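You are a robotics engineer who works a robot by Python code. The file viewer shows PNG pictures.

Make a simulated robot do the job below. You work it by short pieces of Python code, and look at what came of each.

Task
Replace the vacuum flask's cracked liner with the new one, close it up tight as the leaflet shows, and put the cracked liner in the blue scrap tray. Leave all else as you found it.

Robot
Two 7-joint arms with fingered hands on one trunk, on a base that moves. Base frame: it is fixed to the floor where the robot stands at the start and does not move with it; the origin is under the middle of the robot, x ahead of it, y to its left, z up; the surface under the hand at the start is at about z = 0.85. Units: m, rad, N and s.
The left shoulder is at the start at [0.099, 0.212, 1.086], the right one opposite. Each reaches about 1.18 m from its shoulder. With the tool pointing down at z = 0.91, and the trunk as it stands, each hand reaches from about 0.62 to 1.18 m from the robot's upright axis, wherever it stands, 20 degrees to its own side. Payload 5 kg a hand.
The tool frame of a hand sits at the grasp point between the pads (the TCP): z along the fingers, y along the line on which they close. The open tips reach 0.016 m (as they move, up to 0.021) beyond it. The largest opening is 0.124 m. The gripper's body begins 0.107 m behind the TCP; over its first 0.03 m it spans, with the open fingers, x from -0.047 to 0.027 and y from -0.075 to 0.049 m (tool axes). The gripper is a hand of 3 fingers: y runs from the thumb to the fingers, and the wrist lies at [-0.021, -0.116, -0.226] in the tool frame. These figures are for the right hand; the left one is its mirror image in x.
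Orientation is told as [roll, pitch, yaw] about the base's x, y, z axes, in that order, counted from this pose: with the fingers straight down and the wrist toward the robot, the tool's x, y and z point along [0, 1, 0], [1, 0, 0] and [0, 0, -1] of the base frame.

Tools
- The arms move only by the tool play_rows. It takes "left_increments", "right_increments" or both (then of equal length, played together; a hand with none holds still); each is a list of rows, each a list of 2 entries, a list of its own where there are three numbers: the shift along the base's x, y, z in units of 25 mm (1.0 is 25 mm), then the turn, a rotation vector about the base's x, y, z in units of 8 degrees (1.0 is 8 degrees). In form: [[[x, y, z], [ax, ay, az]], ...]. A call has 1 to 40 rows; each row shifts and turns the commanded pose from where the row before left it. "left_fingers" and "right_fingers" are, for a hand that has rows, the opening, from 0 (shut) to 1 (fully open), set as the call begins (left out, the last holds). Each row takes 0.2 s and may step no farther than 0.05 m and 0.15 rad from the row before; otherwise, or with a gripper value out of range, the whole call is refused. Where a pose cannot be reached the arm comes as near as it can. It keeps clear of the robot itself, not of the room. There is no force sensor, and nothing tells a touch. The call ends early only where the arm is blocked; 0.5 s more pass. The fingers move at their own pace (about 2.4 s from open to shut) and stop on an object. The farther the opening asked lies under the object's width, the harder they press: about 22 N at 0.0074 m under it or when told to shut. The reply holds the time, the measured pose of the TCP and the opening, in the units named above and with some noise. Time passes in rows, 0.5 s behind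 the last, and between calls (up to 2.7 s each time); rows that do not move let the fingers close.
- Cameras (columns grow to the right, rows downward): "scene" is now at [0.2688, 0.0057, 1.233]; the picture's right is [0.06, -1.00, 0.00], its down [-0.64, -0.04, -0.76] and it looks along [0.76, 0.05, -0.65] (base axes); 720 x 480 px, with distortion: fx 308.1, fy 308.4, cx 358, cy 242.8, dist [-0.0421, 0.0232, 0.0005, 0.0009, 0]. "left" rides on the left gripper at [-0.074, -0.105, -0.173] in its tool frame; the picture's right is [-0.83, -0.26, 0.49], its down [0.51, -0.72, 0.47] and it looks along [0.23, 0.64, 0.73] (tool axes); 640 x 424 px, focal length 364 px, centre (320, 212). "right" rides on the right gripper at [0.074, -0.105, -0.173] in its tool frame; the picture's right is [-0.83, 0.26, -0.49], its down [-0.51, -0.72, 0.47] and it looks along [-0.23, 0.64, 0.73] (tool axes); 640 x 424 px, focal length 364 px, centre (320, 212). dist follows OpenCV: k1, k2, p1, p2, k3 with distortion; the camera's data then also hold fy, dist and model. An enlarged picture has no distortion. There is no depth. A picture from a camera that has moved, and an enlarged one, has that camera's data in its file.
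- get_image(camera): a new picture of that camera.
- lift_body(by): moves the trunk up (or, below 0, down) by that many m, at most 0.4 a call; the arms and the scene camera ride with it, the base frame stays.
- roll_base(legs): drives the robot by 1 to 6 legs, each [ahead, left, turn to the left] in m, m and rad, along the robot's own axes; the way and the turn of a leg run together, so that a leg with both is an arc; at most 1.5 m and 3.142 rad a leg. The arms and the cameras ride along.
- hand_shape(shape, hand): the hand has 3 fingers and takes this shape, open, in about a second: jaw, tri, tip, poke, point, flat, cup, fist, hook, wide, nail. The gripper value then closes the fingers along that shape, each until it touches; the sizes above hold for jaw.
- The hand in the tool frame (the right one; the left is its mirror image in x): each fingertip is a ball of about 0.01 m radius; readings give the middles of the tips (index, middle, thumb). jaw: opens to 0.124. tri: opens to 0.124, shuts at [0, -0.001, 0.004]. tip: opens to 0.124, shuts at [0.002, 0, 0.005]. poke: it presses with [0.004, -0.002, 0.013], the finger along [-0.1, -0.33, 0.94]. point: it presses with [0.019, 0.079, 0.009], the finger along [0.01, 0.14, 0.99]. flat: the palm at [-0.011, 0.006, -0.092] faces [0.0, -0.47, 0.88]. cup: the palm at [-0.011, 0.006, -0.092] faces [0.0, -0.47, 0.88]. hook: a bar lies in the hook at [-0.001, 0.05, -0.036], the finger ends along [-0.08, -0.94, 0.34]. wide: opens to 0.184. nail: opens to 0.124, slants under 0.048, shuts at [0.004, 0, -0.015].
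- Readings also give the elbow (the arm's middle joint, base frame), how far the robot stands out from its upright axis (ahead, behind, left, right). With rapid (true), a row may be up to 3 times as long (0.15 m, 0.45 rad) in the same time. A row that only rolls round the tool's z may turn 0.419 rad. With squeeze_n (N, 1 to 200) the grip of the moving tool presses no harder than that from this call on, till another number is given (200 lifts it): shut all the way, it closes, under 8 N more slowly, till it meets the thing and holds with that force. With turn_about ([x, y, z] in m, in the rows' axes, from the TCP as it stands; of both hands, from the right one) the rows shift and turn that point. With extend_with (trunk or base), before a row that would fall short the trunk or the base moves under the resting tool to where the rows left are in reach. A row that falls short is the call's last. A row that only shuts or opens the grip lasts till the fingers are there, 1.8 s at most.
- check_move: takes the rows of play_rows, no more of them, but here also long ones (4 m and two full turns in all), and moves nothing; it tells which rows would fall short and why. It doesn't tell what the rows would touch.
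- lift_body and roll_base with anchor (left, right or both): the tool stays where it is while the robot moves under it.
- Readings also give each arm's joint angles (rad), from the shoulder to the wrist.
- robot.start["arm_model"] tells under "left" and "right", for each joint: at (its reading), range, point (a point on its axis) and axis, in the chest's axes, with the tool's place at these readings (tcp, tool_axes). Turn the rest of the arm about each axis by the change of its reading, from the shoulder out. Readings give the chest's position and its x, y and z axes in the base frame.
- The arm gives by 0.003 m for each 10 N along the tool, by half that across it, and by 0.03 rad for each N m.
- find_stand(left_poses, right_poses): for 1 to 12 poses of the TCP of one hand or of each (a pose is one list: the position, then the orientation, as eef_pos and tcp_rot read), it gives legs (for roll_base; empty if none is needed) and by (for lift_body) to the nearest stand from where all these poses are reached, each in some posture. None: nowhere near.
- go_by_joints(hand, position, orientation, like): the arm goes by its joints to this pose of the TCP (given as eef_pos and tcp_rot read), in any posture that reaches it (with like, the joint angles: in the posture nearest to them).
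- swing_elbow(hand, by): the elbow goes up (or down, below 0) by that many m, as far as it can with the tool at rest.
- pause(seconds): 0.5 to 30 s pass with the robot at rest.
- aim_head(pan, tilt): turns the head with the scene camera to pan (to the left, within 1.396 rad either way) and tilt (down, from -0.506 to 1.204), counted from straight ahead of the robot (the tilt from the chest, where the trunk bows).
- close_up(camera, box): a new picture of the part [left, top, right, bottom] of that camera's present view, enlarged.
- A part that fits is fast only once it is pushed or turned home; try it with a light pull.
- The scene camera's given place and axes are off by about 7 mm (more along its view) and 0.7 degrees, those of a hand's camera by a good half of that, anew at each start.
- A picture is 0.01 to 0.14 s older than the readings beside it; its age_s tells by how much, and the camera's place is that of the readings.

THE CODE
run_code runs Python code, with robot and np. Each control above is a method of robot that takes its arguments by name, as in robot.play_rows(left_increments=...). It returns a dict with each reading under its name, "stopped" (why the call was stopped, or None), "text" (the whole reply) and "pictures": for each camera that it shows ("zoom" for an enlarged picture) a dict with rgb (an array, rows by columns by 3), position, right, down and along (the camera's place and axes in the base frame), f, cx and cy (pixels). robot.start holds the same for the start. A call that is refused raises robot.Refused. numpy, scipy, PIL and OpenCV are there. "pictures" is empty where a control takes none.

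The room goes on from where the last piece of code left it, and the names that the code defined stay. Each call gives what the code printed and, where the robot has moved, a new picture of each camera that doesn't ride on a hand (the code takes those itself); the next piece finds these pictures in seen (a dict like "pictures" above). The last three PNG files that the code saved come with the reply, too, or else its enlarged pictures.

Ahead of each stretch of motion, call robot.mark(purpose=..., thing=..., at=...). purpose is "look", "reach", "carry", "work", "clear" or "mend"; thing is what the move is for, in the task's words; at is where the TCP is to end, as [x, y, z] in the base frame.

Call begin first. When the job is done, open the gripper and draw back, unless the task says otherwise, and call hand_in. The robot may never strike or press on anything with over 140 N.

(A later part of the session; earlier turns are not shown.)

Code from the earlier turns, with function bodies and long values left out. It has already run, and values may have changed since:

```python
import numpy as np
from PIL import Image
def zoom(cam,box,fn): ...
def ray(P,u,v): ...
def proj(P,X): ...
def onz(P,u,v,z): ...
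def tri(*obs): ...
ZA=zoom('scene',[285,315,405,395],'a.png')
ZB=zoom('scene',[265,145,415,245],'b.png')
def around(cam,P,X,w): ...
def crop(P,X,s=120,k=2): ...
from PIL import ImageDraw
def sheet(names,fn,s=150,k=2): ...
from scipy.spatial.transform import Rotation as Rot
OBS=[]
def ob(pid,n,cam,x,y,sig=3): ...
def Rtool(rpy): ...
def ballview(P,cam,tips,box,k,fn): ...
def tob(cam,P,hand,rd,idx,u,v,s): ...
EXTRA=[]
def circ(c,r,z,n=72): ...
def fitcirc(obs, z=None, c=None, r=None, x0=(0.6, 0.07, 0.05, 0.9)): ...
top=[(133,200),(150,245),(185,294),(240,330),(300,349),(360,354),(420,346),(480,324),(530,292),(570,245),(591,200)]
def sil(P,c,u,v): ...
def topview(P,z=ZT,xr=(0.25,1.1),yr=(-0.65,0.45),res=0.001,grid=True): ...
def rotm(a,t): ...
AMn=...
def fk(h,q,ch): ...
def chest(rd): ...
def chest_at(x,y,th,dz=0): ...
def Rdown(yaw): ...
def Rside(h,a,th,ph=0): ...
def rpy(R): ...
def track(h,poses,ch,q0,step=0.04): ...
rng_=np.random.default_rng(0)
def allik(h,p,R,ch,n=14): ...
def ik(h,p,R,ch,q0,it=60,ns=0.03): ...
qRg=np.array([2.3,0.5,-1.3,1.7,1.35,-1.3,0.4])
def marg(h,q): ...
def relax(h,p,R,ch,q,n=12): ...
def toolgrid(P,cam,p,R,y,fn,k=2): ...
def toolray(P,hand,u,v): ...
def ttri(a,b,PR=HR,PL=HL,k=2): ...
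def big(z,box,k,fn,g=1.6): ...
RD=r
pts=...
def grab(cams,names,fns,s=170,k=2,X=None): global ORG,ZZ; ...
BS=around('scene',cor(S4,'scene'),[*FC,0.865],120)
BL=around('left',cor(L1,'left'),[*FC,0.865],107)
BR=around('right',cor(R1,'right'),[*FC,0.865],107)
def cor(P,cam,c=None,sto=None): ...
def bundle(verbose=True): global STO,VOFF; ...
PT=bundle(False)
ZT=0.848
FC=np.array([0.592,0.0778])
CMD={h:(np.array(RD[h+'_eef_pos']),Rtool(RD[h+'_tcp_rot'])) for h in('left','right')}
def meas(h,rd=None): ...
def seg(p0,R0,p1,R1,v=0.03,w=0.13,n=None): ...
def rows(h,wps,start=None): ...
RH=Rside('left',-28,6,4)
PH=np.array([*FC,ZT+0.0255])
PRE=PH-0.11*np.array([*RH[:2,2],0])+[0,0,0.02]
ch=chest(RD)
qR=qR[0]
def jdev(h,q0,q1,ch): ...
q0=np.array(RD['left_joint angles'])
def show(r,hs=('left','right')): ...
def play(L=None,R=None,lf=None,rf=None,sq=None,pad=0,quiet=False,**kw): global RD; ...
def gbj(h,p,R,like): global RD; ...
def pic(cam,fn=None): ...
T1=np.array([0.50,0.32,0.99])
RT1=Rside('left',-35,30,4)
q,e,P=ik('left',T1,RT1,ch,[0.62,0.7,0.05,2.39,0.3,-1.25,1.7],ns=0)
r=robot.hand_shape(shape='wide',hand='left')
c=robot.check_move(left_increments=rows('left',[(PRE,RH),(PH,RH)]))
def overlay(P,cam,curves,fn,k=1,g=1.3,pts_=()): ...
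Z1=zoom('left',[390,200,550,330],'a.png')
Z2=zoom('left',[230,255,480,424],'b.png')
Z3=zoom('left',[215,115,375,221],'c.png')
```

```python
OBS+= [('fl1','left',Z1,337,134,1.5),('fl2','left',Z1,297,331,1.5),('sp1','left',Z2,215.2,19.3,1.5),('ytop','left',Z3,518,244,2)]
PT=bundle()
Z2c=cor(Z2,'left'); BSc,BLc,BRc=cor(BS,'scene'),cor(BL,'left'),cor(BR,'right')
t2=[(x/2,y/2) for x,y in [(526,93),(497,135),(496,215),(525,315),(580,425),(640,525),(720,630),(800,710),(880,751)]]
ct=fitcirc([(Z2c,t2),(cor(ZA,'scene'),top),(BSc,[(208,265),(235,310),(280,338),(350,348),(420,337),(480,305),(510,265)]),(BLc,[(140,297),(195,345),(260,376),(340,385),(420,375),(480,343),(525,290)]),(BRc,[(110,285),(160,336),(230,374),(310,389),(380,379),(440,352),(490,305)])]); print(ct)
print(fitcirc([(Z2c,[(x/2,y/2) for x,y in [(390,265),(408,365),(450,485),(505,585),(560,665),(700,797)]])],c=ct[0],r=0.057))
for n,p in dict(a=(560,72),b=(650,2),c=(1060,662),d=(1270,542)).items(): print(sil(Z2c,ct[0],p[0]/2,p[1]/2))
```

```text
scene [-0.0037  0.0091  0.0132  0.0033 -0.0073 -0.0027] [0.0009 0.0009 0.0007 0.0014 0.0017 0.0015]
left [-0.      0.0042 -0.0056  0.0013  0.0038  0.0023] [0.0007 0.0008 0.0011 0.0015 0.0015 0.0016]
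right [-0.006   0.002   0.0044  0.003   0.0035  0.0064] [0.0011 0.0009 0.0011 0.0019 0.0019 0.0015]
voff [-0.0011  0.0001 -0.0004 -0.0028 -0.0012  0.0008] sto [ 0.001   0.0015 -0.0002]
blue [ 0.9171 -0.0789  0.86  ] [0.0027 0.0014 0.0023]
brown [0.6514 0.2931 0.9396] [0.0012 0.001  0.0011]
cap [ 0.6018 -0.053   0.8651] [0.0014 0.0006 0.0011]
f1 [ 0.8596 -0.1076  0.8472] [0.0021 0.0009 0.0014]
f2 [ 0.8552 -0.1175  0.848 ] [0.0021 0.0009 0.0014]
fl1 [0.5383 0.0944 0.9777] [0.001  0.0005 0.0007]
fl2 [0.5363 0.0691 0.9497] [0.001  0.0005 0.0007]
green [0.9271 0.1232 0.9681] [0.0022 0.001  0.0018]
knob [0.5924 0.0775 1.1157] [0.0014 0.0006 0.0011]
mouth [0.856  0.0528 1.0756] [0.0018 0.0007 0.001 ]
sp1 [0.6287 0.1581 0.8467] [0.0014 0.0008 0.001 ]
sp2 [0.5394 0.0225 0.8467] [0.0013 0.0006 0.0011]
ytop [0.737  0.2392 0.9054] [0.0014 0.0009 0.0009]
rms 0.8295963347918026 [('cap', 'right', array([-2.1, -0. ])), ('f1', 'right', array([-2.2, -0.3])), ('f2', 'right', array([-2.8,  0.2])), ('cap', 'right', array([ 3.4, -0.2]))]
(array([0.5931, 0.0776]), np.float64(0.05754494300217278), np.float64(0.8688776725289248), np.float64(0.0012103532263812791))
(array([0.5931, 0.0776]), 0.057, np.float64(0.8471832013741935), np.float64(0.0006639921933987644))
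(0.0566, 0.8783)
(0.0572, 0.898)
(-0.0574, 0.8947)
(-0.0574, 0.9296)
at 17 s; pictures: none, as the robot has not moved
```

```python
ZT=0.847; FC=np.array([0.593,0.0776])
RH=Rside('left',-28,6,4.5); ZH=np.array([*RH[:2,2],0]); ZH/=np.linalg.norm(ZH)
PH=np.array([*FC,ZT+0.025])-0.005*ZH+0.001*np.array([*RH[:2,1],0])*0
robot.mark(purpose='reach',thing='base of the vacuum flask',at=[float(x) for x in PH])
play(L=[(PH-0.04*ZH+[0,0,0.004],RH,dict(v=0.024)),(PH,RH,dict(v=0.012))],lf=0.74)
play(L=[(PH,RH)],lf=0.0,sq=12,pad=3)
a=zoom('scene',[255,235,415,342],'a.png'); L3=pic('left','b.png'); Z2=zoom('left',[200,100,520,424],'c.png')
```

```text
left pos [0.588  0.0814 0.8707] d(mm) [-0.6  1.5 -1.3] drot(deg) [-0.  -0.  -0.1] open 0.1356 q [0.759, 0.391, -0.632, 2.014, -0.812, -0.991, 2.567] tips [[-0.0091, 0.0773, 0.0011], [0.0164, 0.0778, 0.0015], [-0.0001, -0.078, -0.0007]]
t 18.7 stopped None
left pos [0.5878 0.08   0.8718] d(mm) [-0.8  0.1 -0.2] drot(deg) [-0.  -0.1 -0.1] open 0.1118 q [0.759, 0.391, -0.632, 2.016, -0.812, -0.991, 2.567] tips [[-0.009, 0.0653, 0.0053], [0.0149, 0.0625, 0.005], [-0.0001, -0.0684, 0.0042]]
t 20.9 stopped None
at 21 s; pictures: scene, a.png, b.png, c.png
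```

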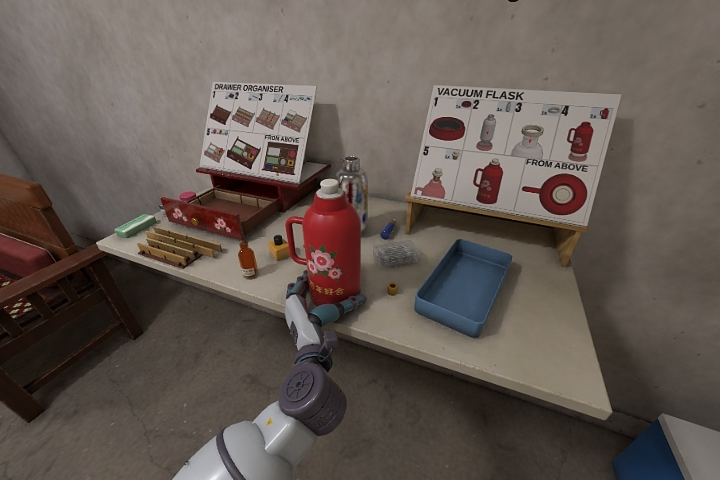

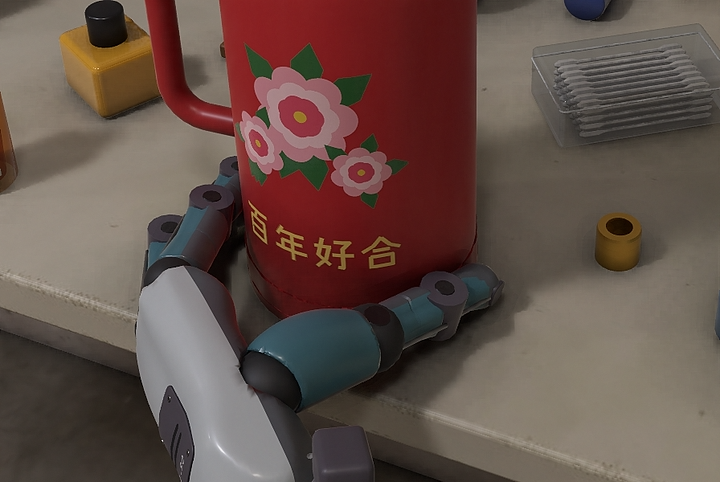

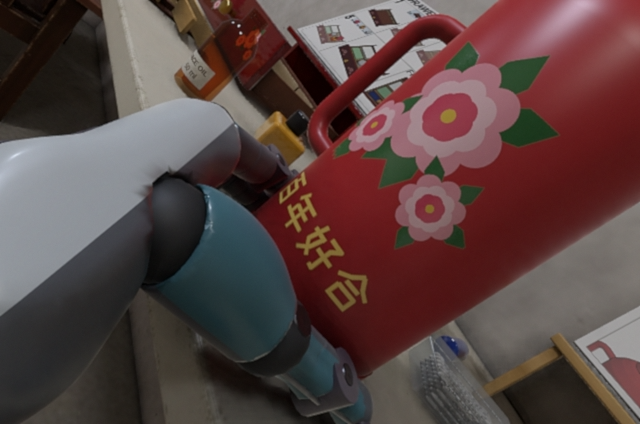

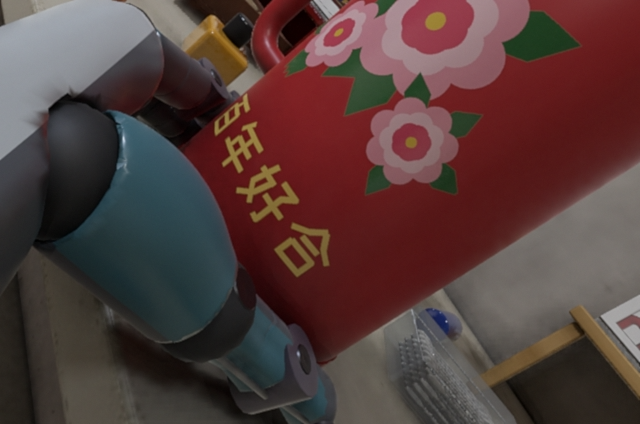

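```python
ch=chest(RD); print(ch[0])
N=np.array([*FC,1.112]); q,e,P=relax('right',N,Rdown(40),ch,qRg)
for sgn in (-1,1):
    ys=[40+sgn*y for y in range(0,200,20)]
    for y,x in zip(ys,track('right',[(N,Rdown(y)) for y in ys],ch,q)): print(y,round(x[1],3),np.round(x[0],2),x[2][3])
T2=np.array([0.55,-0.04,1.29]); q2,e,P=relax('right',T2,Rdown(-50),ch,qR); print(q2,e,P[3],jdev('right',np.array(RD['right_joint angles']),q2,ch))
robot.mark(purpose='reach',thing='stopper of the vacuum flask',at=[float(x) for x in N])
try: gbj('right',T2,Rdown(-50),q2)
except robot.Refused as ex: print('refused',ex)
```

```text
[-0.1234 -0.0002  1.1885]
40 0.0 [ 2.19  0.47 -1.33  1.66  1.35 -1.27  0.52] [ 0.3335 -0.3981  1.2191]
20 0.0 [ 2.25  0.44 -1.4   1.7   1.2  -1.39  0.93] [ 0.336  -0.3855  1.2412]
0 0.0 [ 2.32  0.39 -1.49  1.7   1.16 -1.53  1.3 ] [ 0.3394 -0.3599  1.2739]
-20 0.0 [ 2.43  0.31 -1.63  1.64  1.23 -1.64  1.65] [ 0.3375 -0.3231  1.3211]
-40 0.0 [ 2.54  0.21 -1.78  1.55  1.4  -1.72  1.95] [ 0.3294 -0.2759  1.3674]
-60 0.0 [ 2.62  0.1  -1.92  1.41  1.61 -1.79  2.21] [ 0.3193 -0.2248  1.3983]
-80 0.0 [ 2.66 -0.01 -2.04  1.26  1.84 -1.85  2.43] [ 0.3114 -0.177   1.4105]
-100 0.0 [ 2.67 -0.1  -2.16  1.09  2.07 -1.93  2.64] [ 0.308  -0.1374  1.4074]
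-120 0.0 [ 2.67 -0.18 -2.33  0.92  2.36 -1.98  2.84] [ 0.3024 -0.1001  1.4021]
-140 0.029 [ 2.68 -0.23 -2.54  0.83  2.67 -1.98  2.97] [ 0.298  -0.0815  1.4001]
40 0.0 [ 2.19  0.47 -1.33  1.66  1.35 -1.27  0.52] [ 0.3335 -0.3981  1.2191]
60 0.0 [ 2.15  0.46 -1.28  1.57  1.56 -1.24  0.07] [ 0.3361 -0.3948  1.2022]
80 0.0 [ 2.12  0.42 -1.23  1.44  1.76 -1.31 -0.37] [ 0.3439 -0.3757  1.192 ]
100 0.0 [ 2.13  0.35 -1.23  1.29  1.94 -1.45 -0.77] [ 0.3538 -0.345   1.1953]
120 0.0 [ 2.17  0.27 -1.29  1.12  2.1  -1.61 -1.14] [ 0.3621 -0.3065  1.2145]
140 0.0 [ 2.25  0.18 -1.43  0.96  2.24 -1.79 -1.51] [ 0.3656 -0.2616  1.2455]
160 0.0 [ 2.33  0.07 -1.61  0.81  2.36 -1.95 -1.89] [ 0.3628 -0.2115  1.2766]
180 0.003 [ 2.56 -0.11 -2.31  0.73  2.83 -1.98 -2.47] [ 0.3306 -0.1357  1.3598]
200 0.016 [ 2.65 -0.19 -2.5   0.8   2.83 -1.98 -2.88] [ 0.3096 -0.1012  1.3891]
220 0.041 [ 2.61 -0.08 -2.17  0.97  2.41 -1.98 -2.97] [ 0.3209 -0.146   1.3853]
[ 2.8154  0.3688 -1.7916  1.5645  1.6059 -1.882   1.8957] 8.934248854927775e-16 [ 0.2498 -0.3524  1.4667] (0.598, 0.011, 0.728)
refused it found no way there; nothing moved
at 21 s; pictures: scene
```

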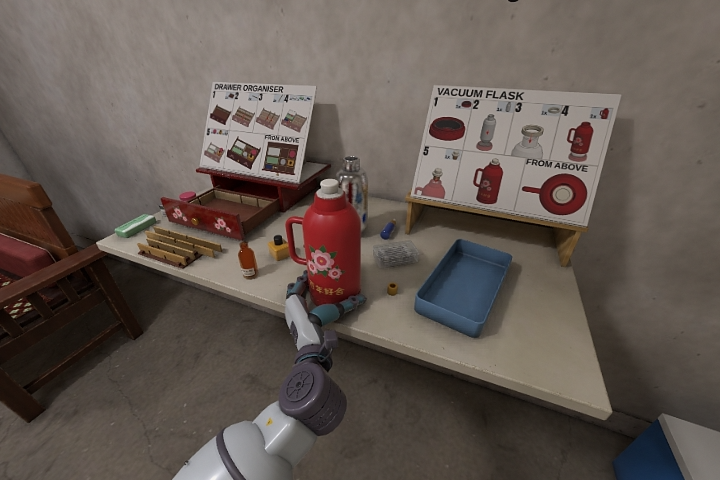

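```python
from scipy.optimize import minimize
def fkb(h,Q,ch):
    m=AMn[h]; n=len(Q); R=np.repeat(ch[1][None],n,0); t=np.repeat(ch[0][None],n,0); P=[]
    for i in range(7):
        P.append(R@m['pt'][i]+t); a=m['ax'][i]; K=np.array([[0,-a[2],a[1]],[a[2],0,-a[0]],[-a[1],a[0],0]]); d=Q[:,i]-m['at'][i]
        Ri=np.eye(3)+np.sin(d)[:,None,None]*K+(1-np.cos(d))[:,None,None]*(K@K)
        t=t+np.einsum('nij,nj->ni',R,m['pt'][i]-Ri@m['pt'][i]); R=R@Ri
    return R@m['tcp']+t,R@m['R'],np.stack(P,1)
ss=np.linspace(0,1,15)[:,None]
def leg(h,a,b):
    ps,Rs,P=fkb(h,a+(b-a)*ss,ch); d=ps[-1]-ps[0]; t=np.clip((ps-ps[0])@d/(d@d+1e-9),0,1)
    dev=np.linalg.norm(ps-ps[0]-t[:,None]*d,axis=1).max(); sink=min(ps[0,2],ps[-1,2])-ps[:,2].min()
    return dev,sink,np.linalg.norm(np.diff(ps,axis=0),axis=1).sum(),ps,P,Rs
q0=np.array(RD['right_joint angles']); rg=AMn['right']['rg']
def cost(qm,q1,v=False):
    c=0
    for a,b in ((q0,qm),(qm,q1)):
        dev,sink,L,ps,P,Rs=leg('right',a,b)
        c+=L+0.1*np.abs(b-a).max()+30*max(0,dev-0.14)+30*max(0,sink-0.02)+30*max(0,1.15-min(ps[:,2].min(),P[:,5,2].min()))+30*max(0,ps[:,0].max()-0.72)+30*max(0,0.3-np.linalg.norm(P[:,5]-[0.0,0,1.35],axis=1).min())
        if v: print('  dev %.3f sink %.3f L %.2f'%(dev,sink,L),ps[-1],Rs[-1][:,2])
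    return c+30*np.sum(np.maximum(0,rg[:,0]+0.2-qm)+np.maximum(0,qm-rg[:,1]+0.2))
res_=[]
for yaw in (-50,-10):
    q1=relax('right',[0.58,0.04,1.22],Rdown(yaw),ch,qR)[0]
    for k in range(5):
        s=minimize(cost,(q0+q1)/2+rng_.normal(0,0.7,7),args=(q1,),method='Nelder-Mead',options=dict(maxfev=1200)); res_.append((s.fun,yaw,s.x,q1))
res_.sort(key=lambda x:x[0])
for f,y,qm,q1 in res_[:6]: print(round(f,2),y,np.round(qm,2),np.round(q1,2)); cost(qm,q1,True)
```

```text
1.12 -10 [ 1.28  1.17 -0.46  2.31 -0.27 -0.02  0.01] [ 2.54  0.4  -1.55  1.65  1.34 -1.62  1.39]
  dev 0.140 sink 0.000 L 0.33 [ 0.4824 -0.1743  1.3272] [0.8652 0.201  0.4594]
  dev 0.117 sink 0.009 L 0.41 [0.58 0.04 1.22] [-0.  0. -1.]
1.21 -10 [ 1.61  1.35 -0.91  2.24  1.1   0.57  0.66] [ 2.54  0.4  -1.55  1.65  1.34 -1.62  1.39]
  dev 0.140 sink 0.000 L 0.34 [ 0.3922 -0.1587  1.3438] [0.3618 0.9315 0.0385]
  dev 0.040 sink 0.020 L 0.37 [0.58 0.04 1.22] [-0.  0. -1.]
1.28 -50 [ 1.66  1.35 -0.6   2.31  0.15  0.11 -0.75] [ 2.73  0.21 -1.84  1.47  1.59 -1.81  1.98]
  dev 0.088 sink 0.000 L 0.29 [ 0.4025 -0.1925  1.474 ] [0.5519 0.3045 0.7763]
  dev 0.140 sink 0.019 L 0.57 [0.58 0.04 1.22] [-0.  0. -1.]
1.29 -50 [ 1.81  1.34 -0.79  2.31  0.09 -0.12 -0.19] [ 2.73  0.21 -1.84  1.47  1.59 -1.81  1.98]
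  dev 0.140 sink 0.000 L 0.38 [ 0.4586 -0.2052  1.4377] [0.8512 0.1343 0.5074]
  dev 0.120 sink 0.016 L 0.49 [0.58 0.04 1.22] [-0.  0. -1.]
1.35 -50 [ 1.39  1.23 -0.27  2.31 -0.14 -0.17  0.25] [ 2.73  0.21 -1.84  1.47  1.59 -1.81  1.98]
  dev 0.079 sink 0.000 L 0.33 [ 0.4402 -0.2504  1.4819] [0.8647 0.0376 0.5009]
  dev 0.129 sink 0.020 L 0.61 [0.58 0.04 1.22] [-0.  0. -1.]
1.42 -10 [ 1.88  1.25 -0.67  2.31  0.14 -0.65 -0.44] [ 2.54  0.4  -1.55  1.65  1.34 -1.62  1.39]
  dev 0.140 sink 0.000 L 0.52 [ 0.4632 -0.2969  1.5349] [ 0.7348 -0.3209  0.5976]
  dev 0.105 sink 0.000 L 0.54 [0.58 0.04 1.22] [-0.  0. -1.]
at 21 s; pictures: none, as the robot has not moved
```

```python
q1=relax('right',[0.585,0.05,1.22],Rdown(-20),ch,qR)[0]
def cost2(qm): return cost(qm,q1)+10*max(0,0.3-abs(qm[5]))+10*max(0,qm[3]-2.25)
c_=[]
for x0 in [r_[2] for r_ in res_[:3]]+[np.array([1.4,1.15,-0.5,2.2,0.2,-0.35,0.0]),np.array([1.4,1.15,-0.5,2.2,-0.2,0.35,0.0])]:
    s=minimize(cost2,x0,method='Nelder-Mead',options=dict(maxfev=2000)); c_.append((s.fun,s.x))
c_.sort(key=lambda x:x[0])
for f,qm in c_: print(round(f,2),np.round(qm,2)); cost(qm,q1,True)
for f,qm in c_:
    pm,Rm,_,_=fk('right',qm,ch)
    try:
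        gbj('right',pm,Rm,qm); break
    except robot.Refused as ex: print('refused',ex)
qn=np.array(RD['right_joint angles']); print(leg('right',qn,q1)[:3])
```

```text
1.14 [ 1.13  1.11 -0.33  2.25 -0.18  0.3  -0.44]
  dev 0.120 sink 0.000 L 0.28 [ 0.4583 -0.1722  1.3195] [0.661  0.3525 0.6624]
  dev 0.126 sink 0.020 L 0.48 [0.585 0.05  1.22 ] [-0.  0. -1.]
1.19 [ 1.12  1.14 -0.29  2.25 -0.15  0.3   0.  ]
  dev 0.125 sink 0.000 L 0.30 [ 0.4589 -0.1765  1.3106] [0.8064 0.392  0.4427]
  dev 0.121 sink 0.017 L 0.47 [0.585 0.05  1.22 ] [-0.  0. -1.]
1.23 [ 1.41  1.3  -0.66  2.18  0.55  0.58  0.16]
  dev 0.140 sink 0.000 L 0.33 [ 0.4238 -0.1695  1.3232] [0.6939 0.6988 0.1735]
  dev 0.097 sink 0.019 L 0.44 [0.585 0.05  1.22 ] [-0.  0. -1.]
1.36 [ 1.75  1.3  -0.61  2.25  0.18 -0.31 -0.  ]
  dev 0.140 sink 0.000 L 0.47 [ 0.4825 -0.2724  1.494 ] [ 0.9148 -0.0748  0.3969]
  dev 0.110 sink 0.000 L 0.52 [0.585 0.05  1.22 ] [-0.  0. -1.]
3.67 [ 1.29  1.25 -0.03  2.23  1.17 -0.08  0.06]
  dev 0.129 sink 0.000 L 0.52 [ 0.4059 -0.267   1.5036] [0.8765 0.4723 0.0935]
  dev 0.068 sink 0.006 L 0.54 [0.585 0.05  1.22 ] [-0.  0. -1.]
refused it found no way there; nothing moved
refused it found no way there; nothing moved
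refused it found no way there; nothing moved
refused it found no way there; nothing moved
refused it found no way there; nothing moved
(np.float64(0.5705922285635525), np.float64(0.0), np.float64(1.656441704090826))
at 21 s; pictures: scene
```

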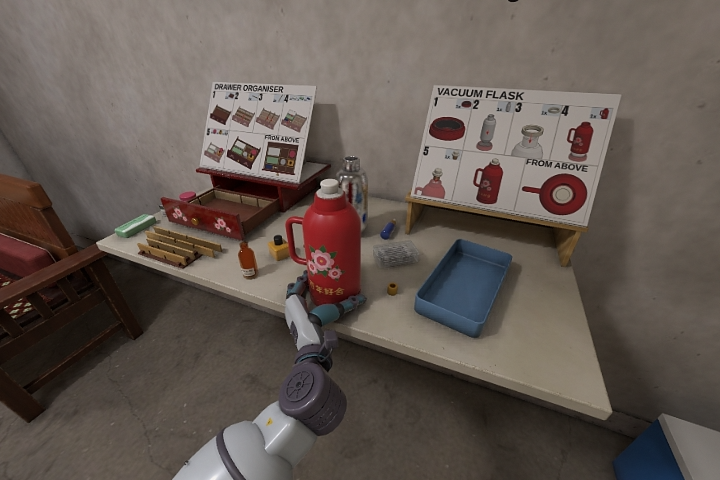

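```python
qm=c_[0][1]
def qpath(qs,n=8):
    out=[]
    for a,b in zip(qs[:-1],qs[1:]):
        ps,Rs,_=fkb('right',a+(b-a)*np.linspace(0,1,n+1)[1:,None],ch); out+=[(p,R,dict(n=1)) for p,R in zip(ps,Rs)]
    return out
for f,qm in c_[:4]:
    print(robot.check_move(right_increments=rows('right',qpath([q0,qm,q1])))['text'].split('\n')[0])
for p,R in [((0.5,-0.35,1.3),Rdown(0)),((0.5,-0.35,1.15),Rside('right',35,35)),((0.585,0.05,1.22),Rdown(-20)),((0.585,0.05,1.22),Rdown(30))]:
    print(p,robot.check_move(right_increments=rows('right',[(p,R,dict(v=0.04))]))['text'].split('\n')[0])
print(RD['right_joint angles'])
```

```text
right hand would fall short: row 13, 14, 15, 16 (row 13: joint 2, 5 at its end (1 is at the shoulder); short by 0.051 m and 0.332 rad; another posture of the arm reaches the last pose; with extend_with the robot looks for a place from which the rows are in reach)
right hand would fall short: row 13, 14, 15, 16 (row 13: joint 2, 5 at its end (1 is at the shoulder); short by 0.05 m and 0.297 rad; another posture of the arm reaches the last pose; with extend_with the robot looks for a place from which the rows are in reach)
every row is in reach
right hand would fall short: row 15, 16 (row 15: joint 2 at its end (1 is at the shoulder); short by 0.038 m and 0.244 rad; another posture of the arm reaches the last pose; with extend_with the robot looks for a place from which the rows are in reach)
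(0.5, -0.35, 1.3) every row is in reach
(0.5, -0.35, 1.15) every row is in reach
(0.585, 0.05, 1.22) right hand would fall short: row 5, 6, 7, 8 (row 5: joint 2 at its end (1 is at the shoulder); short by 0.038 m and 0.035 rad; another posture of the arm reaches the last pose; with extend_with the robot looks for a place from which the rows are in reach)
(0.585, 0.05, 1.22) right hand would fall short: row 7, 8 (row 7: joint 2 at its end (1 is at the shoulder); short by 0.029 m and 0.052 rad; another posture of the arm reaches the last pose; with extend_with the robot looks for a place from which the rows are in reach)
[0.38, 2.52, 0.826, 1.93, -1.058, 1.178, -2.168]
at 21 s; pictures: scene
```

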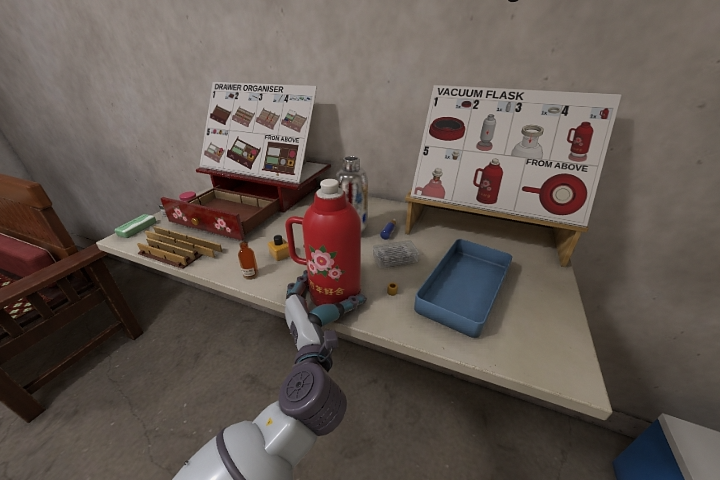

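```python
qm=c_[2][1]; W=qpath([q0,qm,q1])
def chk(h,w): 
    t=robot.check_move(**{h+'_increments':rows(h,w)})['text'].split('\n')[0]; return t[:170]
N1=[*FC,1.112]
print(chk('right',W+[(N1,Rdown(-60),dict(n=1))]+[(N1,Rdown(y),dict(n=1)) for y in range(-30,181,30)]))
print(chk('right',W+[(N1,Rdown(-60),dict(n=1))]+[(N1,Rdown(y),dict(n=1)) for y in range(-70,-150,-10)]))
rr=rows('right',[(w[0],w[1],dict(n=1)) for w in W]); print(sum(np.linalg.norm(r_[1])*np.radians(8) for r_ in rr))
for w in W: print(w[0],w[1][:,2],w[0]+w[1]@[-0.021,-0.116,-0.226])
```

```text
every row is in reach
every row is in reach
7.582778263866833
[ 0.3828 -0.169   1.3871] [-0.0426  0.4628 -0.8855] [ 0.2766 -0.257   1.6015]
[ 0.3732 -0.2058  1.3976] [ 0.0237  0.8266 -0.5624] [ 0.2661 -0.3572  1.5725]
[ 0.3718 -0.2394  1.4069] [ 0.1587  0.9785 -0.1322] [ 0.259  -0.4364  1.5228]
[ 0.3786 -0.2681  1.4073] [0.3272 0.9106 0.2524] [ 0.261  -0.4883  1.4588]
[ 0.3924 -0.2833  1.3946] [0.5062 0.7249 0.4672] [ 0.2741 -0.509   1.3893]
[ 0.4094 -0.2744  1.3713] [0.666  0.5719 0.4789] [ 0.2965 -0.4979  1.3232]
[ 0.4227 -0.2357  1.3449] [0.7511 0.5616 0.347 ] [ 0.3232 -0.4574  1.2679]
[ 0.4238 -0.1695  1.3232] [0.6939 0.6988 0.1735] [ 0.347  -0.3928  1.2273]
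[ 0.506  -0.1517  1.3166] [ 0.7531  0.6576 -0.0225] [ 0.3867 -0.3616  1.2347]
[ 0.5715 -0.1152  1.2988] [ 0.7177  0.6516 -0.2459] [ 0.4239 -0.3175  1.2511]
[ 0.6163 -0.065   1.2744] [ 0.606   0.6463 -0.4638] [ 0.4551 -0.2625  1.2759]
[ 0.6392 -0.0117  1.2474] [ 0.4504  0.6072 -0.6546] [ 0.4775 -0.1994  1.3073]
[0.6429 0.0328 1.2222] [ 0.288   0.5164 -0.8065] [ 0.4895 -0.1315  1.3425]
[0.6323 0.0592 1.2046] [ 0.15    0.3756 -0.9146] [ 0.4911 -0.0621  1.3787]
[0.6124 0.064  1.2015] [ 0.0534  0.1983 -0.9787] [0.4835 0.006  1.4136]
[0.585 0.05  1.22 ] [-0.  0. -1.] [0.4688 0.0699 1.446 ]
at 21 s; pictures: scene
```

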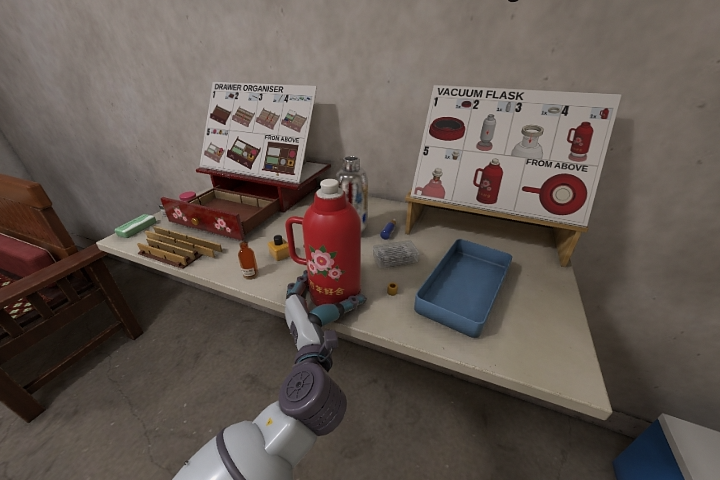

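```python
B=cor(ZB,'scene')
for n,p in dict(knobL=(290,195),knobR=(437,190),knobbL=(299,255),knobbR=(431,255),flL=(257,273),flR=(474,266),neckL=(247,277),neckR=(484,270),neckbL=(238,368),neckbR=(498,360)).items(): print(n,sil(B,FC,*p))
def resample(h,path,v=0.04,w=0.145):
    # dense path -> rows of near equal size
    p,R=CMD[h]; out=[]; last=None
    for wp in path:
        d=max(np.linalg.norm(wp[0]-p)/v,np.linalg.norm(Rot.from_matrix(wp[1]@R.T).as_rotvec())/w)
        if d>1 and last is not None: out.append((last[0],last[1],dict(n=1))); p,R=last[0],last[1]
        last=wp
    out.append((last[0],last[1],dict(n=1))); return out
def gripat(c,z,yaw,off=(-0.0035,0.0015)):
    R=Rdown(yaw); return np.array([c[0],c[1],z])-R@[off[0],off[1],0],R
pS,RS=gripat(FC,1.15,-100)
qE=track('right',[(pS+[0,0,0.02],Rdown(-60))],ch,q1)[0][0]
dense=qpath([q0,qm,q1],n=300)
WA=resample('right',dense,w=0.147)
print(len(WA))
tail=[(pS+[0,0,0.03],Rdown(-60),dict(n=1)),(pS,RS,dict(n=1))]
print(chk('right',WA[:33]+WA[36::4]+[WA[-1]]+tail))
```

```text
knobL (0.0164, 1.1137)
knobR (-0.0169, 1.1141)
knobbL (0.0152, 1.0991)
knobbR (-0.0154, 1.0983)
flL (0.0251, 1.0954)
flR (-0.0254, 1.0958)
neckL (0.0275, 1.0947)
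neckR (-0.0277, 1.0949)
neckbL (0.0313, 1.0715)
neckbR (-0.0314, 1.0716)
54
Traceback (most recent call last):
  File "code42", line 20, in <module>
    print(chk('right',WA[:33]+WA[36::4]+[WA[-1]]+tail))
          ~~~^^^^^^^^^^^^^^^^^^^^^^^^^^^^^^^^^^^^^^^^^
  File "code41", line 4, in chk
    t=robot.check_move(**{h+'_increments':rows(h,w)})['text'].split('\n')[0]; return t[:170]
      ~~~~~~~~~~~~~~~~^^^^^^^^^^^^^^^^^^^^^^^^^^^^^^^
Refused: the rows must be a list of 1 to 40 entries
at 21 s; pictures: none, as the robot has not moved
```

```python
t=chk('right',WA[:30]+WA[33::4]+[WA[-1]]+tail); print(t)
if 'every' in t:
    play(R=WA[:30],rf=0.48)
    rest=WA[30:]+[(pS+[0,0,0.025],Rdown(-70),dict(w=0.147)),(pS,RS,dict(w=0.147))]
    print(len(rows('right',rest)),chk('right',rest))
```

```text
every row is in reach
right pos [ 0.4258 -0.224   1.3395] d(mm) [ 1.6  0.4 -0.5] drot(deg) [-0.1  0.   0.2] open 0.0586 q [0.22, 1.74, 0.426, 2.15, 0.792, 0.808, -0.436] tips [[0.0088, 0.0388, 0.0047], [-0.015, 0.0391, 0.0054], [0.0006, -0.0395, 0.0036]]
t 27.4 stopped None
34 right hand would fall short: row 15, 16, 17, 18, 19, 20, 21, 22, 23, 25, 26, 27, 28, 29, 30, 31, 32, 33, 34 (row 15: joint 2, 5 at its end (1 is at the shoulder); short b
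at 27 s; pictures: scene
```

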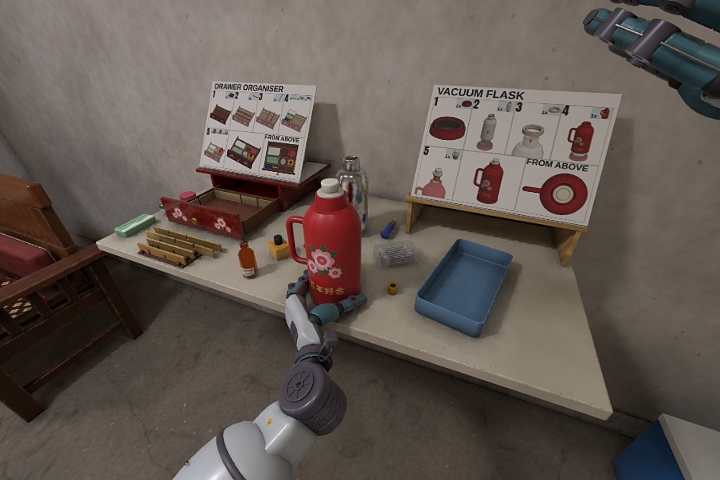

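```python
qn=np.array(RD['right_joint angles']); ch=chest(RD)
for yaw in (30,-20,-60):
    for z in (1.21,1.26):
        qq=relax('right',[0.585,0.05,z],Rdown(yaw),ch,qR)[0]; print(yaw,z,np.round(qq,2),np.round(leg('right',qn,qq)[:3],3),chk('right',qpath([qn,qq],n=12))[:100])
# same path as before but through the near-lateral upper arm
for k in range(12):
    qa=qm+np.array([rng_.normal(0,.3),rng_.normal(0,.2),rng_.normal(0,.3),rng_.normal(0,.1),rng_.normal(0,.3),rng_.normal(0,.3),rng_.normal(0,.2)])
    t=chk('right',qpath([qn,qa],n=4)+qpath([qa,q1],n=10)+tail); print(np.round(qa,2),round(leg('right',qn,qa)[2]+leg('right',qa,q1)[2],2),t[:60])
```

```text
30 1.21 [ 2.34  0.48 -1.32  1.64  1.4  -1.39  0.67] [0.285 0.037 0.815] every row is in reach
30 1.26 [ 2.4   0.46 -1.29  1.58  1.45 -1.44  0.63] [0.295 0.062 0.85 ] every row is in reach
-20 1.21 [ 2.58  0.34 -1.63  1.61  1.36 -1.67  1.56] [0.277 0.064 0.829] right hand would fall short: row 9, 10, 11, 12 (row 9: joint 2, 5 at its end (1 is at the shoulder);
-20 1.26 [ 2.63  0.33 -1.6   1.54  1.4  -1.7   1.5 ] [0.291 0.093 0.863] right hand would fall short: row 11, 12 (row 11: joint 2 at its end (1 is at the shoulder); short by
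-60 1.21 [ 2.75  0.14 -1.91  1.39  1.68 -1.84  2.11] [0.311 0.115 0.993] right hand would fall short: row 9, 10, 11, 12 (row 9: joint 2 at its end (1 is at the shoulder); sh
-60 1.26 [ 2.8   0.12 -1.9   1.32  1.71 -1.88  2.04] [0.325 0.151 1.028] right hand would fall short: row 9, 10, 11, 12 (row 9: joint 2 at its end (1 is at the shoulder); sh
[ 1.51  1.19 -0.87  2.24  0.44  0.48  0.54] 0.62 right hand would fall short: row 10, 11, 12, 13, 14, 15, 16 
[ 1.12  1.25 -0.73  2.11  0.13  0.96 -0.13] 0.8 right hand would fall short: row 10, 11, 12, 13, 14, 15, 16 
[ 1.14  1.36 -1.03  2.16  0.47  0.51  0.13] 0.96 right hand would fall short: row 10, 11, 12, 13, 14, 15, 16 
[ 0.99  1.19 -0.27  2.29  0.37  0.91 -0.03] 0.75 right hand would fall short: row 11, 12, 13, 14, 15, 16 (row
[ 1.    0.9  -0.99  2.22  0.45  1.08  0.32] 1.07 right hand would fall short: row 10, 11, 12, 13, 14, 15, 16 
[ 1.31  1.26 -0.72  2.28  0.43  0.58  0.01] 0.62 right hand would fall short: row 10, 11, 12, 13, 14, 15, 16 
[ 1.8   1.23 -0.85  2.03  0.84  0.4   0.14] 0.69 right hand would fall short: row 10, 11, 12, 13, 14, 15, 16 
[ 1.29  1.27 -1.25  2.1   0.22  1.24  0.42] 1.05 right hand would fall short: row 10, 11, 12, 13, 14, 15, 16 
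[ 1.55  1.8  -0.27  2.04  0.16  0.66  0.14] 1.18 every row is in reach
[ 1.48  1.14 -0.1   2.14  0.88  1.02  0.04] 1.31 right hand would fall short: row 11, 12, 13, 14, 15, 16 (row
[ 1.59  1.62 -0.22  2.25  0.68  0.61  0.41] 1.12 right hand would fall short: row 11, 12, 13, 14, 15, 16 (row
[ 1.59  1.33 -0.8   2.04  0.5   1.14  0.06] 0.73 right hand would fall short: row 11, 12, 13, 14, 15, 16 (row
at 27 s; pictures: scene
```

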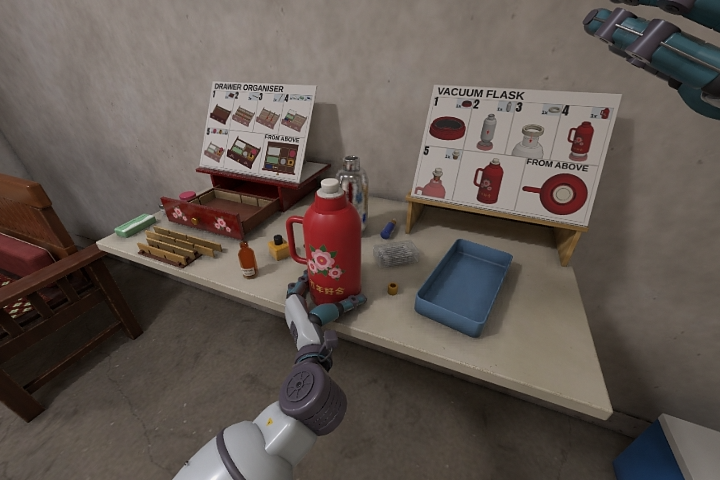

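```python
cands=[]
for k in range(400):
    qa=np.array([rng_.uniform(1.5,2.5),rng_.uniform(0.5,1.1),rng_.uniform(-1.5,-0.6),rng_.uniform(1.8,2.25),rng_.uniform(0.5,1.7),rng_.uniform(-1.4,-0.4),rng_.uniform(-0.3,1.2)])
    for it in range(1):
        dev,sink,L,ps,P,Rs=leg('right',qn,qa)
    if dev<0.17 and sink<0.03 and ps[:,2].min()>1.2 and ps[:,0].max()<0.7:
        cands.append((L+np.linalg.norm(ps[-1]-pS)+0.1*np.arccos(-Rs[-1][2,2]),qa,dev,sink,ps[-1],Rs[-1]))
cands.sort(key=lambda x:x[0])
for c in cands[:8]:
    t=track('right',[(pS+[0,0,0.03],Rdown(-40)),(pS,RS)],ch,c[1]); print(round(c[0],2),np.round(c[1],2),round(c[2],3),round(c[3],3),c[4],c[5][:,2],[round(x[1],3) for x in t],np.round(t[-1][0],2))
```

```text
0.68 [ 2.28  1.05 -1.27  2.12  1.11 -0.73  0.56] 0.133 0.0 [ 0.5447 -0.102   1.2878] [ 0.5921  0.2987 -0.7485] [np.float64(0.0), np.float64(0.0)] [ 2.71 -0.11 -2.17  1.03  2.09 -1.97  2.59]
0.68 [ 1.62  1.05 -0.63  2.18  1.26 -0.86  1.14] 0.131 0.0 [ 0.4994 -0.1187  1.2365] [ 0.211   0.7605 -0.6141] [np.float64(0.0), np.float64(0.0)] [ 2.71 -0.11 -2.17  1.03  2.09 -1.97  2.59]
0.71 [ 1.84  1.01 -0.84  2.23  1.51 -0.75  0.5 ] 0.111 0.0 [ 0.4298 -0.0375  1.2381] [ 0.1906  0.6226 -0.7589] [np.float64(0.0), np.float64(0.0)] [ 2.71 -0.11 -2.17  1.03  2.09 -1.97  2.59]
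0.72 [ 1.62  0.86 -0.6   2.22  0.6  -0.81  0.41] 0.136 0.025 [ 0.5603 -0.1051  1.3026] [ 0.8524  0.2689 -0.4484] [np.float64(0.0), np.float64(0.0)] [ 2.71 -0.11 -2.17  1.03  2.09 -1.97  2.59]
0.73 [ 2.36  0.95 -1.49  1.98  1.48 -0.44  0.07] 0.161 0.0 [ 0.5685 -0.0323  1.2471] [ 0.5232  0.4183 -0.7425] [np.float64(0.0), np.float64(0.0)] [ 2.71 -0.11 -2.17  1.03  2.09 -1.97  2.59]
0.73 [ 1.65  0.84 -0.63  2.19  1.11 -0.69  0.04] 0.133 0.001 [ 0.511  -0.0369  1.2776] [ 0.6854  0.4943 -0.5346] [np.float64(0.0), np.float64(0.0)] [ 2.71 -0.11 -2.17  1.03  2.09 -1.97  2.59]
0.74 [ 1.8   0.84 -0.87  2.09  0.9  -0.59  0.56] 0.151 0.009 [ 0.5625 -0.0112  1.273 ] [ 0.5858  0.5712 -0.5749] [np.float64(0.0), np.float64(0.0)] [ 2.71 -0.11 -2.17  1.03  2.09 -1.97  2.59]
0.75 [ 2.39  0.76 -1.28  2.15  1.18 -1.27  0.19] 0.154 0.002 [ 0.4903 -0.0279  1.2519] [ 0.6064 -0.1696 -0.7769] [np.float64(0.0), np.float64(0.0)] [ 2.7  -0.11 -2.17  1.03  2.09 -1.97  2.59]
at 27 s; pictures: none, as the robot has not moved
```

```python
ok=False
for i in (0,2,6,5,1):
    c=cands[i]
    try:
        gbj('right',c[4],c[5],c[1]); ok=True; break
    except robot.Refused as ex: print(i,'refused',ex)
if ok:
    w=[(pS+[-0.005,-0.02,0.05],Rdown(-35),dict(w=0.147)),(pS,RS,dict(w=0.147))]
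    t=chk('right',w+[(N1,Rdown(y),dict(n=1)) for y in range(-90,181,30)]); print(t)
    if 'every' in t:
        play(R=w)
        R2=pic('right','a.png')
```

```text
0 refused it found no way there; nothing moved
right pos [ 0.4304 -0.0374  1.2381] d(mm) [0.6 0.1 0. ] drot(deg) [ 0.1 -0.1  0. ] open 0.0586 q [2.353, 1.127, -1.44, 2.227, 1.63, -0.463, 0.499] tips [[0.0088, 0.0388, 0.0047], [-0.015, 0.0391, 0.0054], [0.0006, -0.0395, 0.0036]]
t 35.8 stopped None
every row is in reach
right pos [0.5959 0.0783 1.15  ] d(mm) [-0.8 -0.2  0. ] drot(deg) [0.2 0.1 0. ] open 0.0586 q [2.658, -0.08, -2.072, 1.044, 2.009, -2.012, 2.627] tips [[0.0088, 0.0388, 0.0047], [-0.015, 0.0391, 0.0054], [0.0006, -0.0395, 0.0036]]
t 40.0 stopped None
at 40 s; pictures: scene, a.png
```

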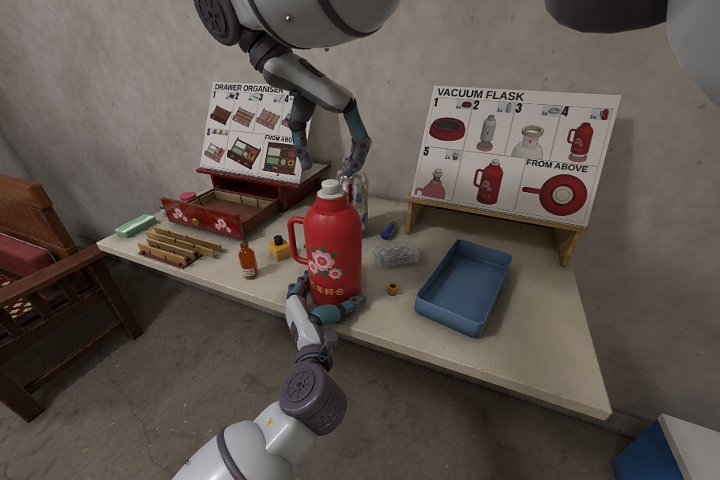

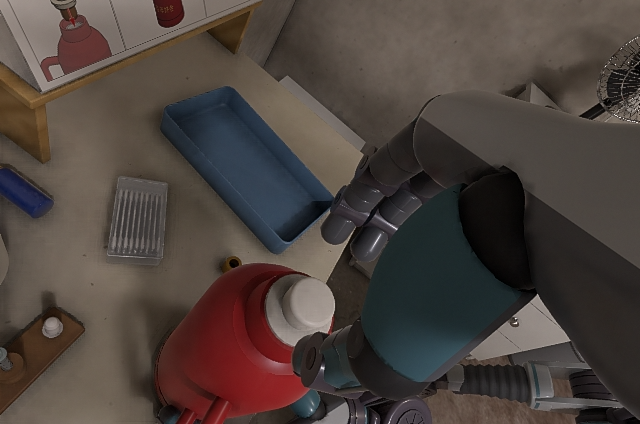

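```python
pts.update(knob=PT['knob'],cap=PT['cap'])
K1=around('right',cor(R2,'right'),PT['knob'],110); overlay(K1,'right',[circ(FC,0.0155,1.1157),circ(FC,0.0252,1.0975),circ(FC,0.0313,1.0715)],'a.png',k=1.5,g=1.1)
S5=seen['scene']; K2=around('scene',cor(S5,'scene'),[*FC,1.13],120); p,R=meas('right'); overlay(K2,'scene',[circ(FC,0.0155,1.1157),circ(FC,0.0252,1.0975)],'b.png',k=1.3,g=1.1,pts_=[p+R@t for t in RD['right_fingertips']])
grab([('right',R2)],[['cap','foot']],['c.png'])
```

```text
at 40 s; pictures: a.png, b.png, c.png
```

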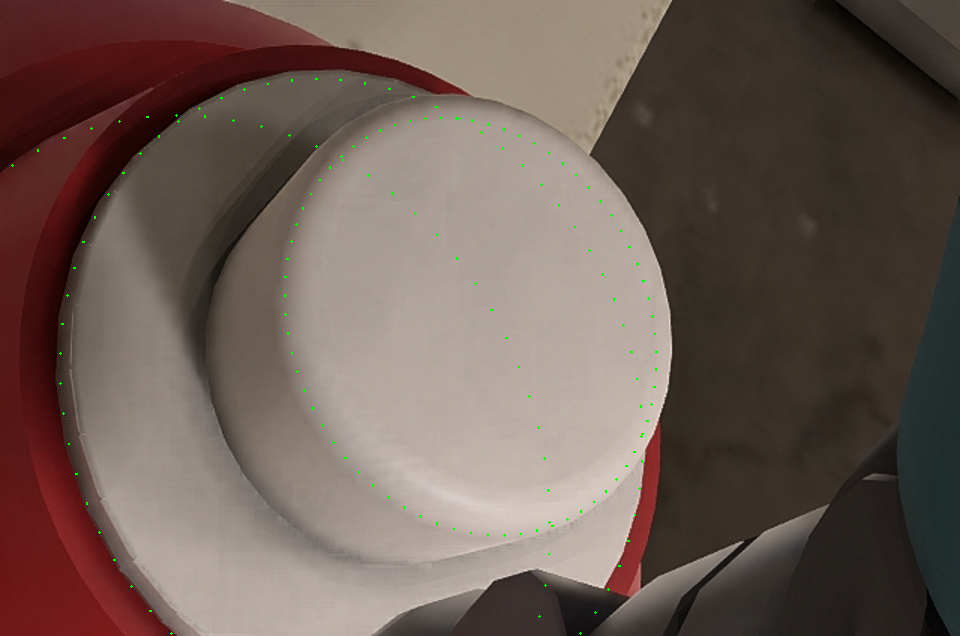

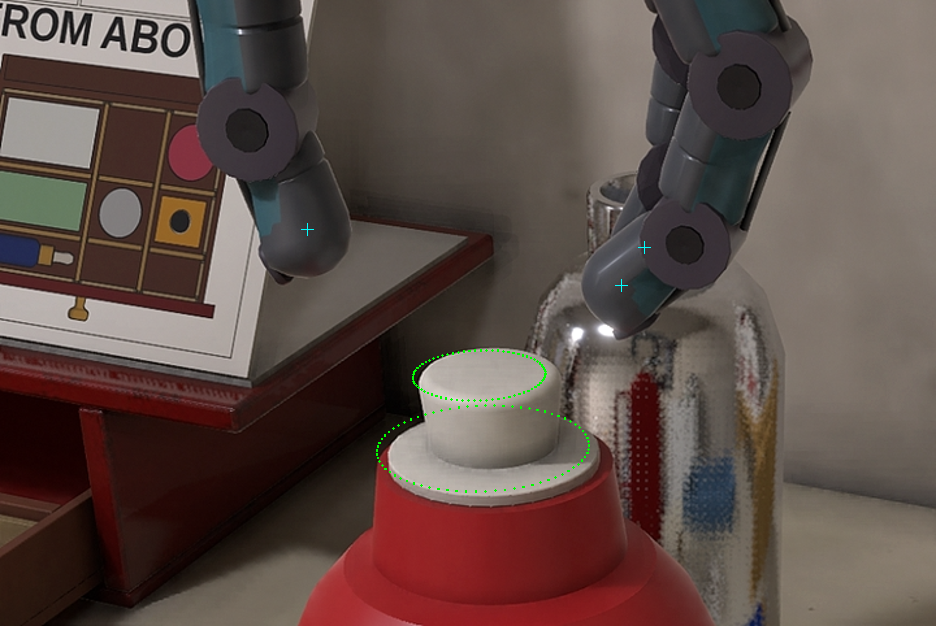

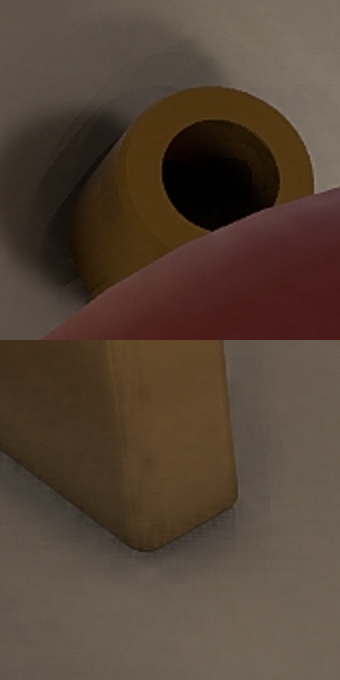

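```python
ob('cap','cap','right',221,176,1.5); ob('f1','foot','right',146,553); ob('f2','foot','right',238,502)
OBS+=[('knob2','right',K1,478/1.5,303/1.5,3),('knob2','scene',K2,490/1.3,377/1.3,1.5)]
tob('scene',K2,'right',RD,2,307/1.3,233/1.3,1.5); tob('scene',K2,'right',RD,1,622/1.3,288/1.3,1.5)
EXTRA.append(lambda PT,C:[(PT['knob'][2]-PT['knob2'][2])/0.0005])
PT=bundle()
```

```text
scene [-0.0039  0.0084  0.0137  0.0014 -0.0079 -0.0021] [0.0009 0.0008 0.0006 0.0013 0.0014 0.0013]
left [-0.0001  0.0028 -0.0055 -0.0016  0.0054  0.0054] [0.0007 0.0006 0.0011 0.0014 0.0011 0.0013]
right [-0.0059  0.0007  0.0046 -0.0013  0.0009  0.0071] [0.0009 0.0007 0.001  0.0013 0.0015 0.0014]
voff [-0.0009  0.0005  0.0001 -0.0031  0.0006  0.0006] sto [-0.0004  0.0021 -0.0011]
blue [ 0.912  -0.0781  0.8611] [0.0021 0.0012 0.0023]
brown [0.6492 0.2929 0.9403] [0.0009 0.0006 0.0011]
cap [ 0.598  -0.0517  0.8676] [0.0003 0.0003 0.0007]
f1 [ 0.8542 -0.1064  0.8489] [0.0007 0.0007 0.001 ]
f2 [ 0.8504 -0.1163  0.849 ] [0.0007 0.0007 0.001 ]
fl1 [0.5365 0.0947 0.9782] [0.0005 0.0003 0.0006]
fl2 [0.5343 0.0696 0.9503] [0.0005 0.0003 0.0006]
green [0.9231 0.1228 0.9686] [0.0016 0.0008 0.0018]
knob [0.5916 0.0776 1.1149] [0.0008 0.0005 0.0008]
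knob2 [0.593  0.0756 1.1146] [0.0007 0.0005 0.0006]
mouth [0.8528 0.0528 1.0755] [0.0012 0.0005 0.001 ]
sp1 [0.6258 0.1581 0.8482] [0.0007 0.0004 0.0008]
sp2 [0.5368 0.0231 0.8482] [0.0007 0.0004 0.0009]
ytop [0.734  0.2389 0.9064] [0.0008 0.0005 0.0008]
rms 0.8991830657067016 [('mouth', 'scene', array([2. , 0.1])), ('cap', 'right', array([-2.6,  0.6])), ('f1', 'right', array([-2.7, -0.4])), ('f2', 'right', array([-3.3,  0. ])), ('cap', 'right', array([ 2.6, -0.2])), ('knob', 'right', array([2.1, 0.2])), ('fl1', 'right', array([2.3, 0.6]))]
at 40 s; pictures: none, as the robot has not moved
```

```python
AX=np.array([0.593,0.0757])
def arc(c,z0,z1,y0,y1,step=8.2,off=(-0.0035,0.0015)):
    n=int(np.ceil(abs(y1-y0)/step)); return [(*gripat(c,z0+(z1-z0)*k/n,y0+(y1-y0)*k/n,off),dict(n=1)) for k in range(1,n+1)]
p,R=gripat(AX,1.114,-100)
robot.mark(purpose='reach',thing='stopper',at=[float(x) for x in p])
play(R=[(p,R,dict(v=0.012))],rf=0.40)
play(R=[(p,R)],rf=0.0,sq=200,pad=2)
S6=pic('scene'); V0=around('scene',cor(S6,'scene'),[*AX,1.10],120)
robot.mark(purpose='work',thing='stopper',at=[float(x) for x in gripat(AX,1.1167,140)[0]])
play(R=arc(AX,1.114,1.1145,-100,-55))
V1=around('scene',cor(S6,'scene'),[*AX,1.10],120); V2=around('scene',cor(S6,'scene'),[*AX,0.92],120)
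Image.fromarray(np.concatenate([V0['rgb'],V1['rgb']],1)).save('a.png'); overlay(V2,'scene',[],'b.png',pts_=[PT['fl1'],PT['fl2']])
```

```text
right pos [0.5984 0.0763 1.113 ] d(mm) [ 1.7 -0.3 -1. ] drot(deg) [ 0.3 -0.   0.2] open 0.0495 q [2.594, -0.056, -2.025, 1.079, 1.943, -2.004, 2.672] tips [[0.0078, 0.0341, 0.0049], [-0.0152, 0.0352, 0.0052], [-0.0007, -0.0353, 0.0027]]
t 41.1 stopped None
right pos [0.5969 0.0752 1.1141] d(mm) [ 0.2 -1.4  0.1] drot(deg) [0.  0.  0.1] open 0.024 q [2.595, -0.058, -2.025, 1.077, 1.943, -2.007, 2.67] tips [[0.0091, 0.0187, 0.005], [-0.015, 0.0235, 0.0036], [-0.0006, -0.0231, 0.0047]]
t 43.2 stopped None
right pos [0.5966 0.0779 1.1137] d(mm) [ 1.6 -1.  -0.8] drot(deg) [-0.3 -0.1 -0. ] open 0.021 q [2.644, 0.105, -1.939, 1.44, 1.593, -1.733, 2.147] tips [[0.0089, 0.0179, 0.0046], [-0.0155, 0.0225, 0.0036], [0.0006, -0.0219, 0.0033]]
t 44.9 stopped None
at 45 s; pictures: scene, a.png, b.png
```

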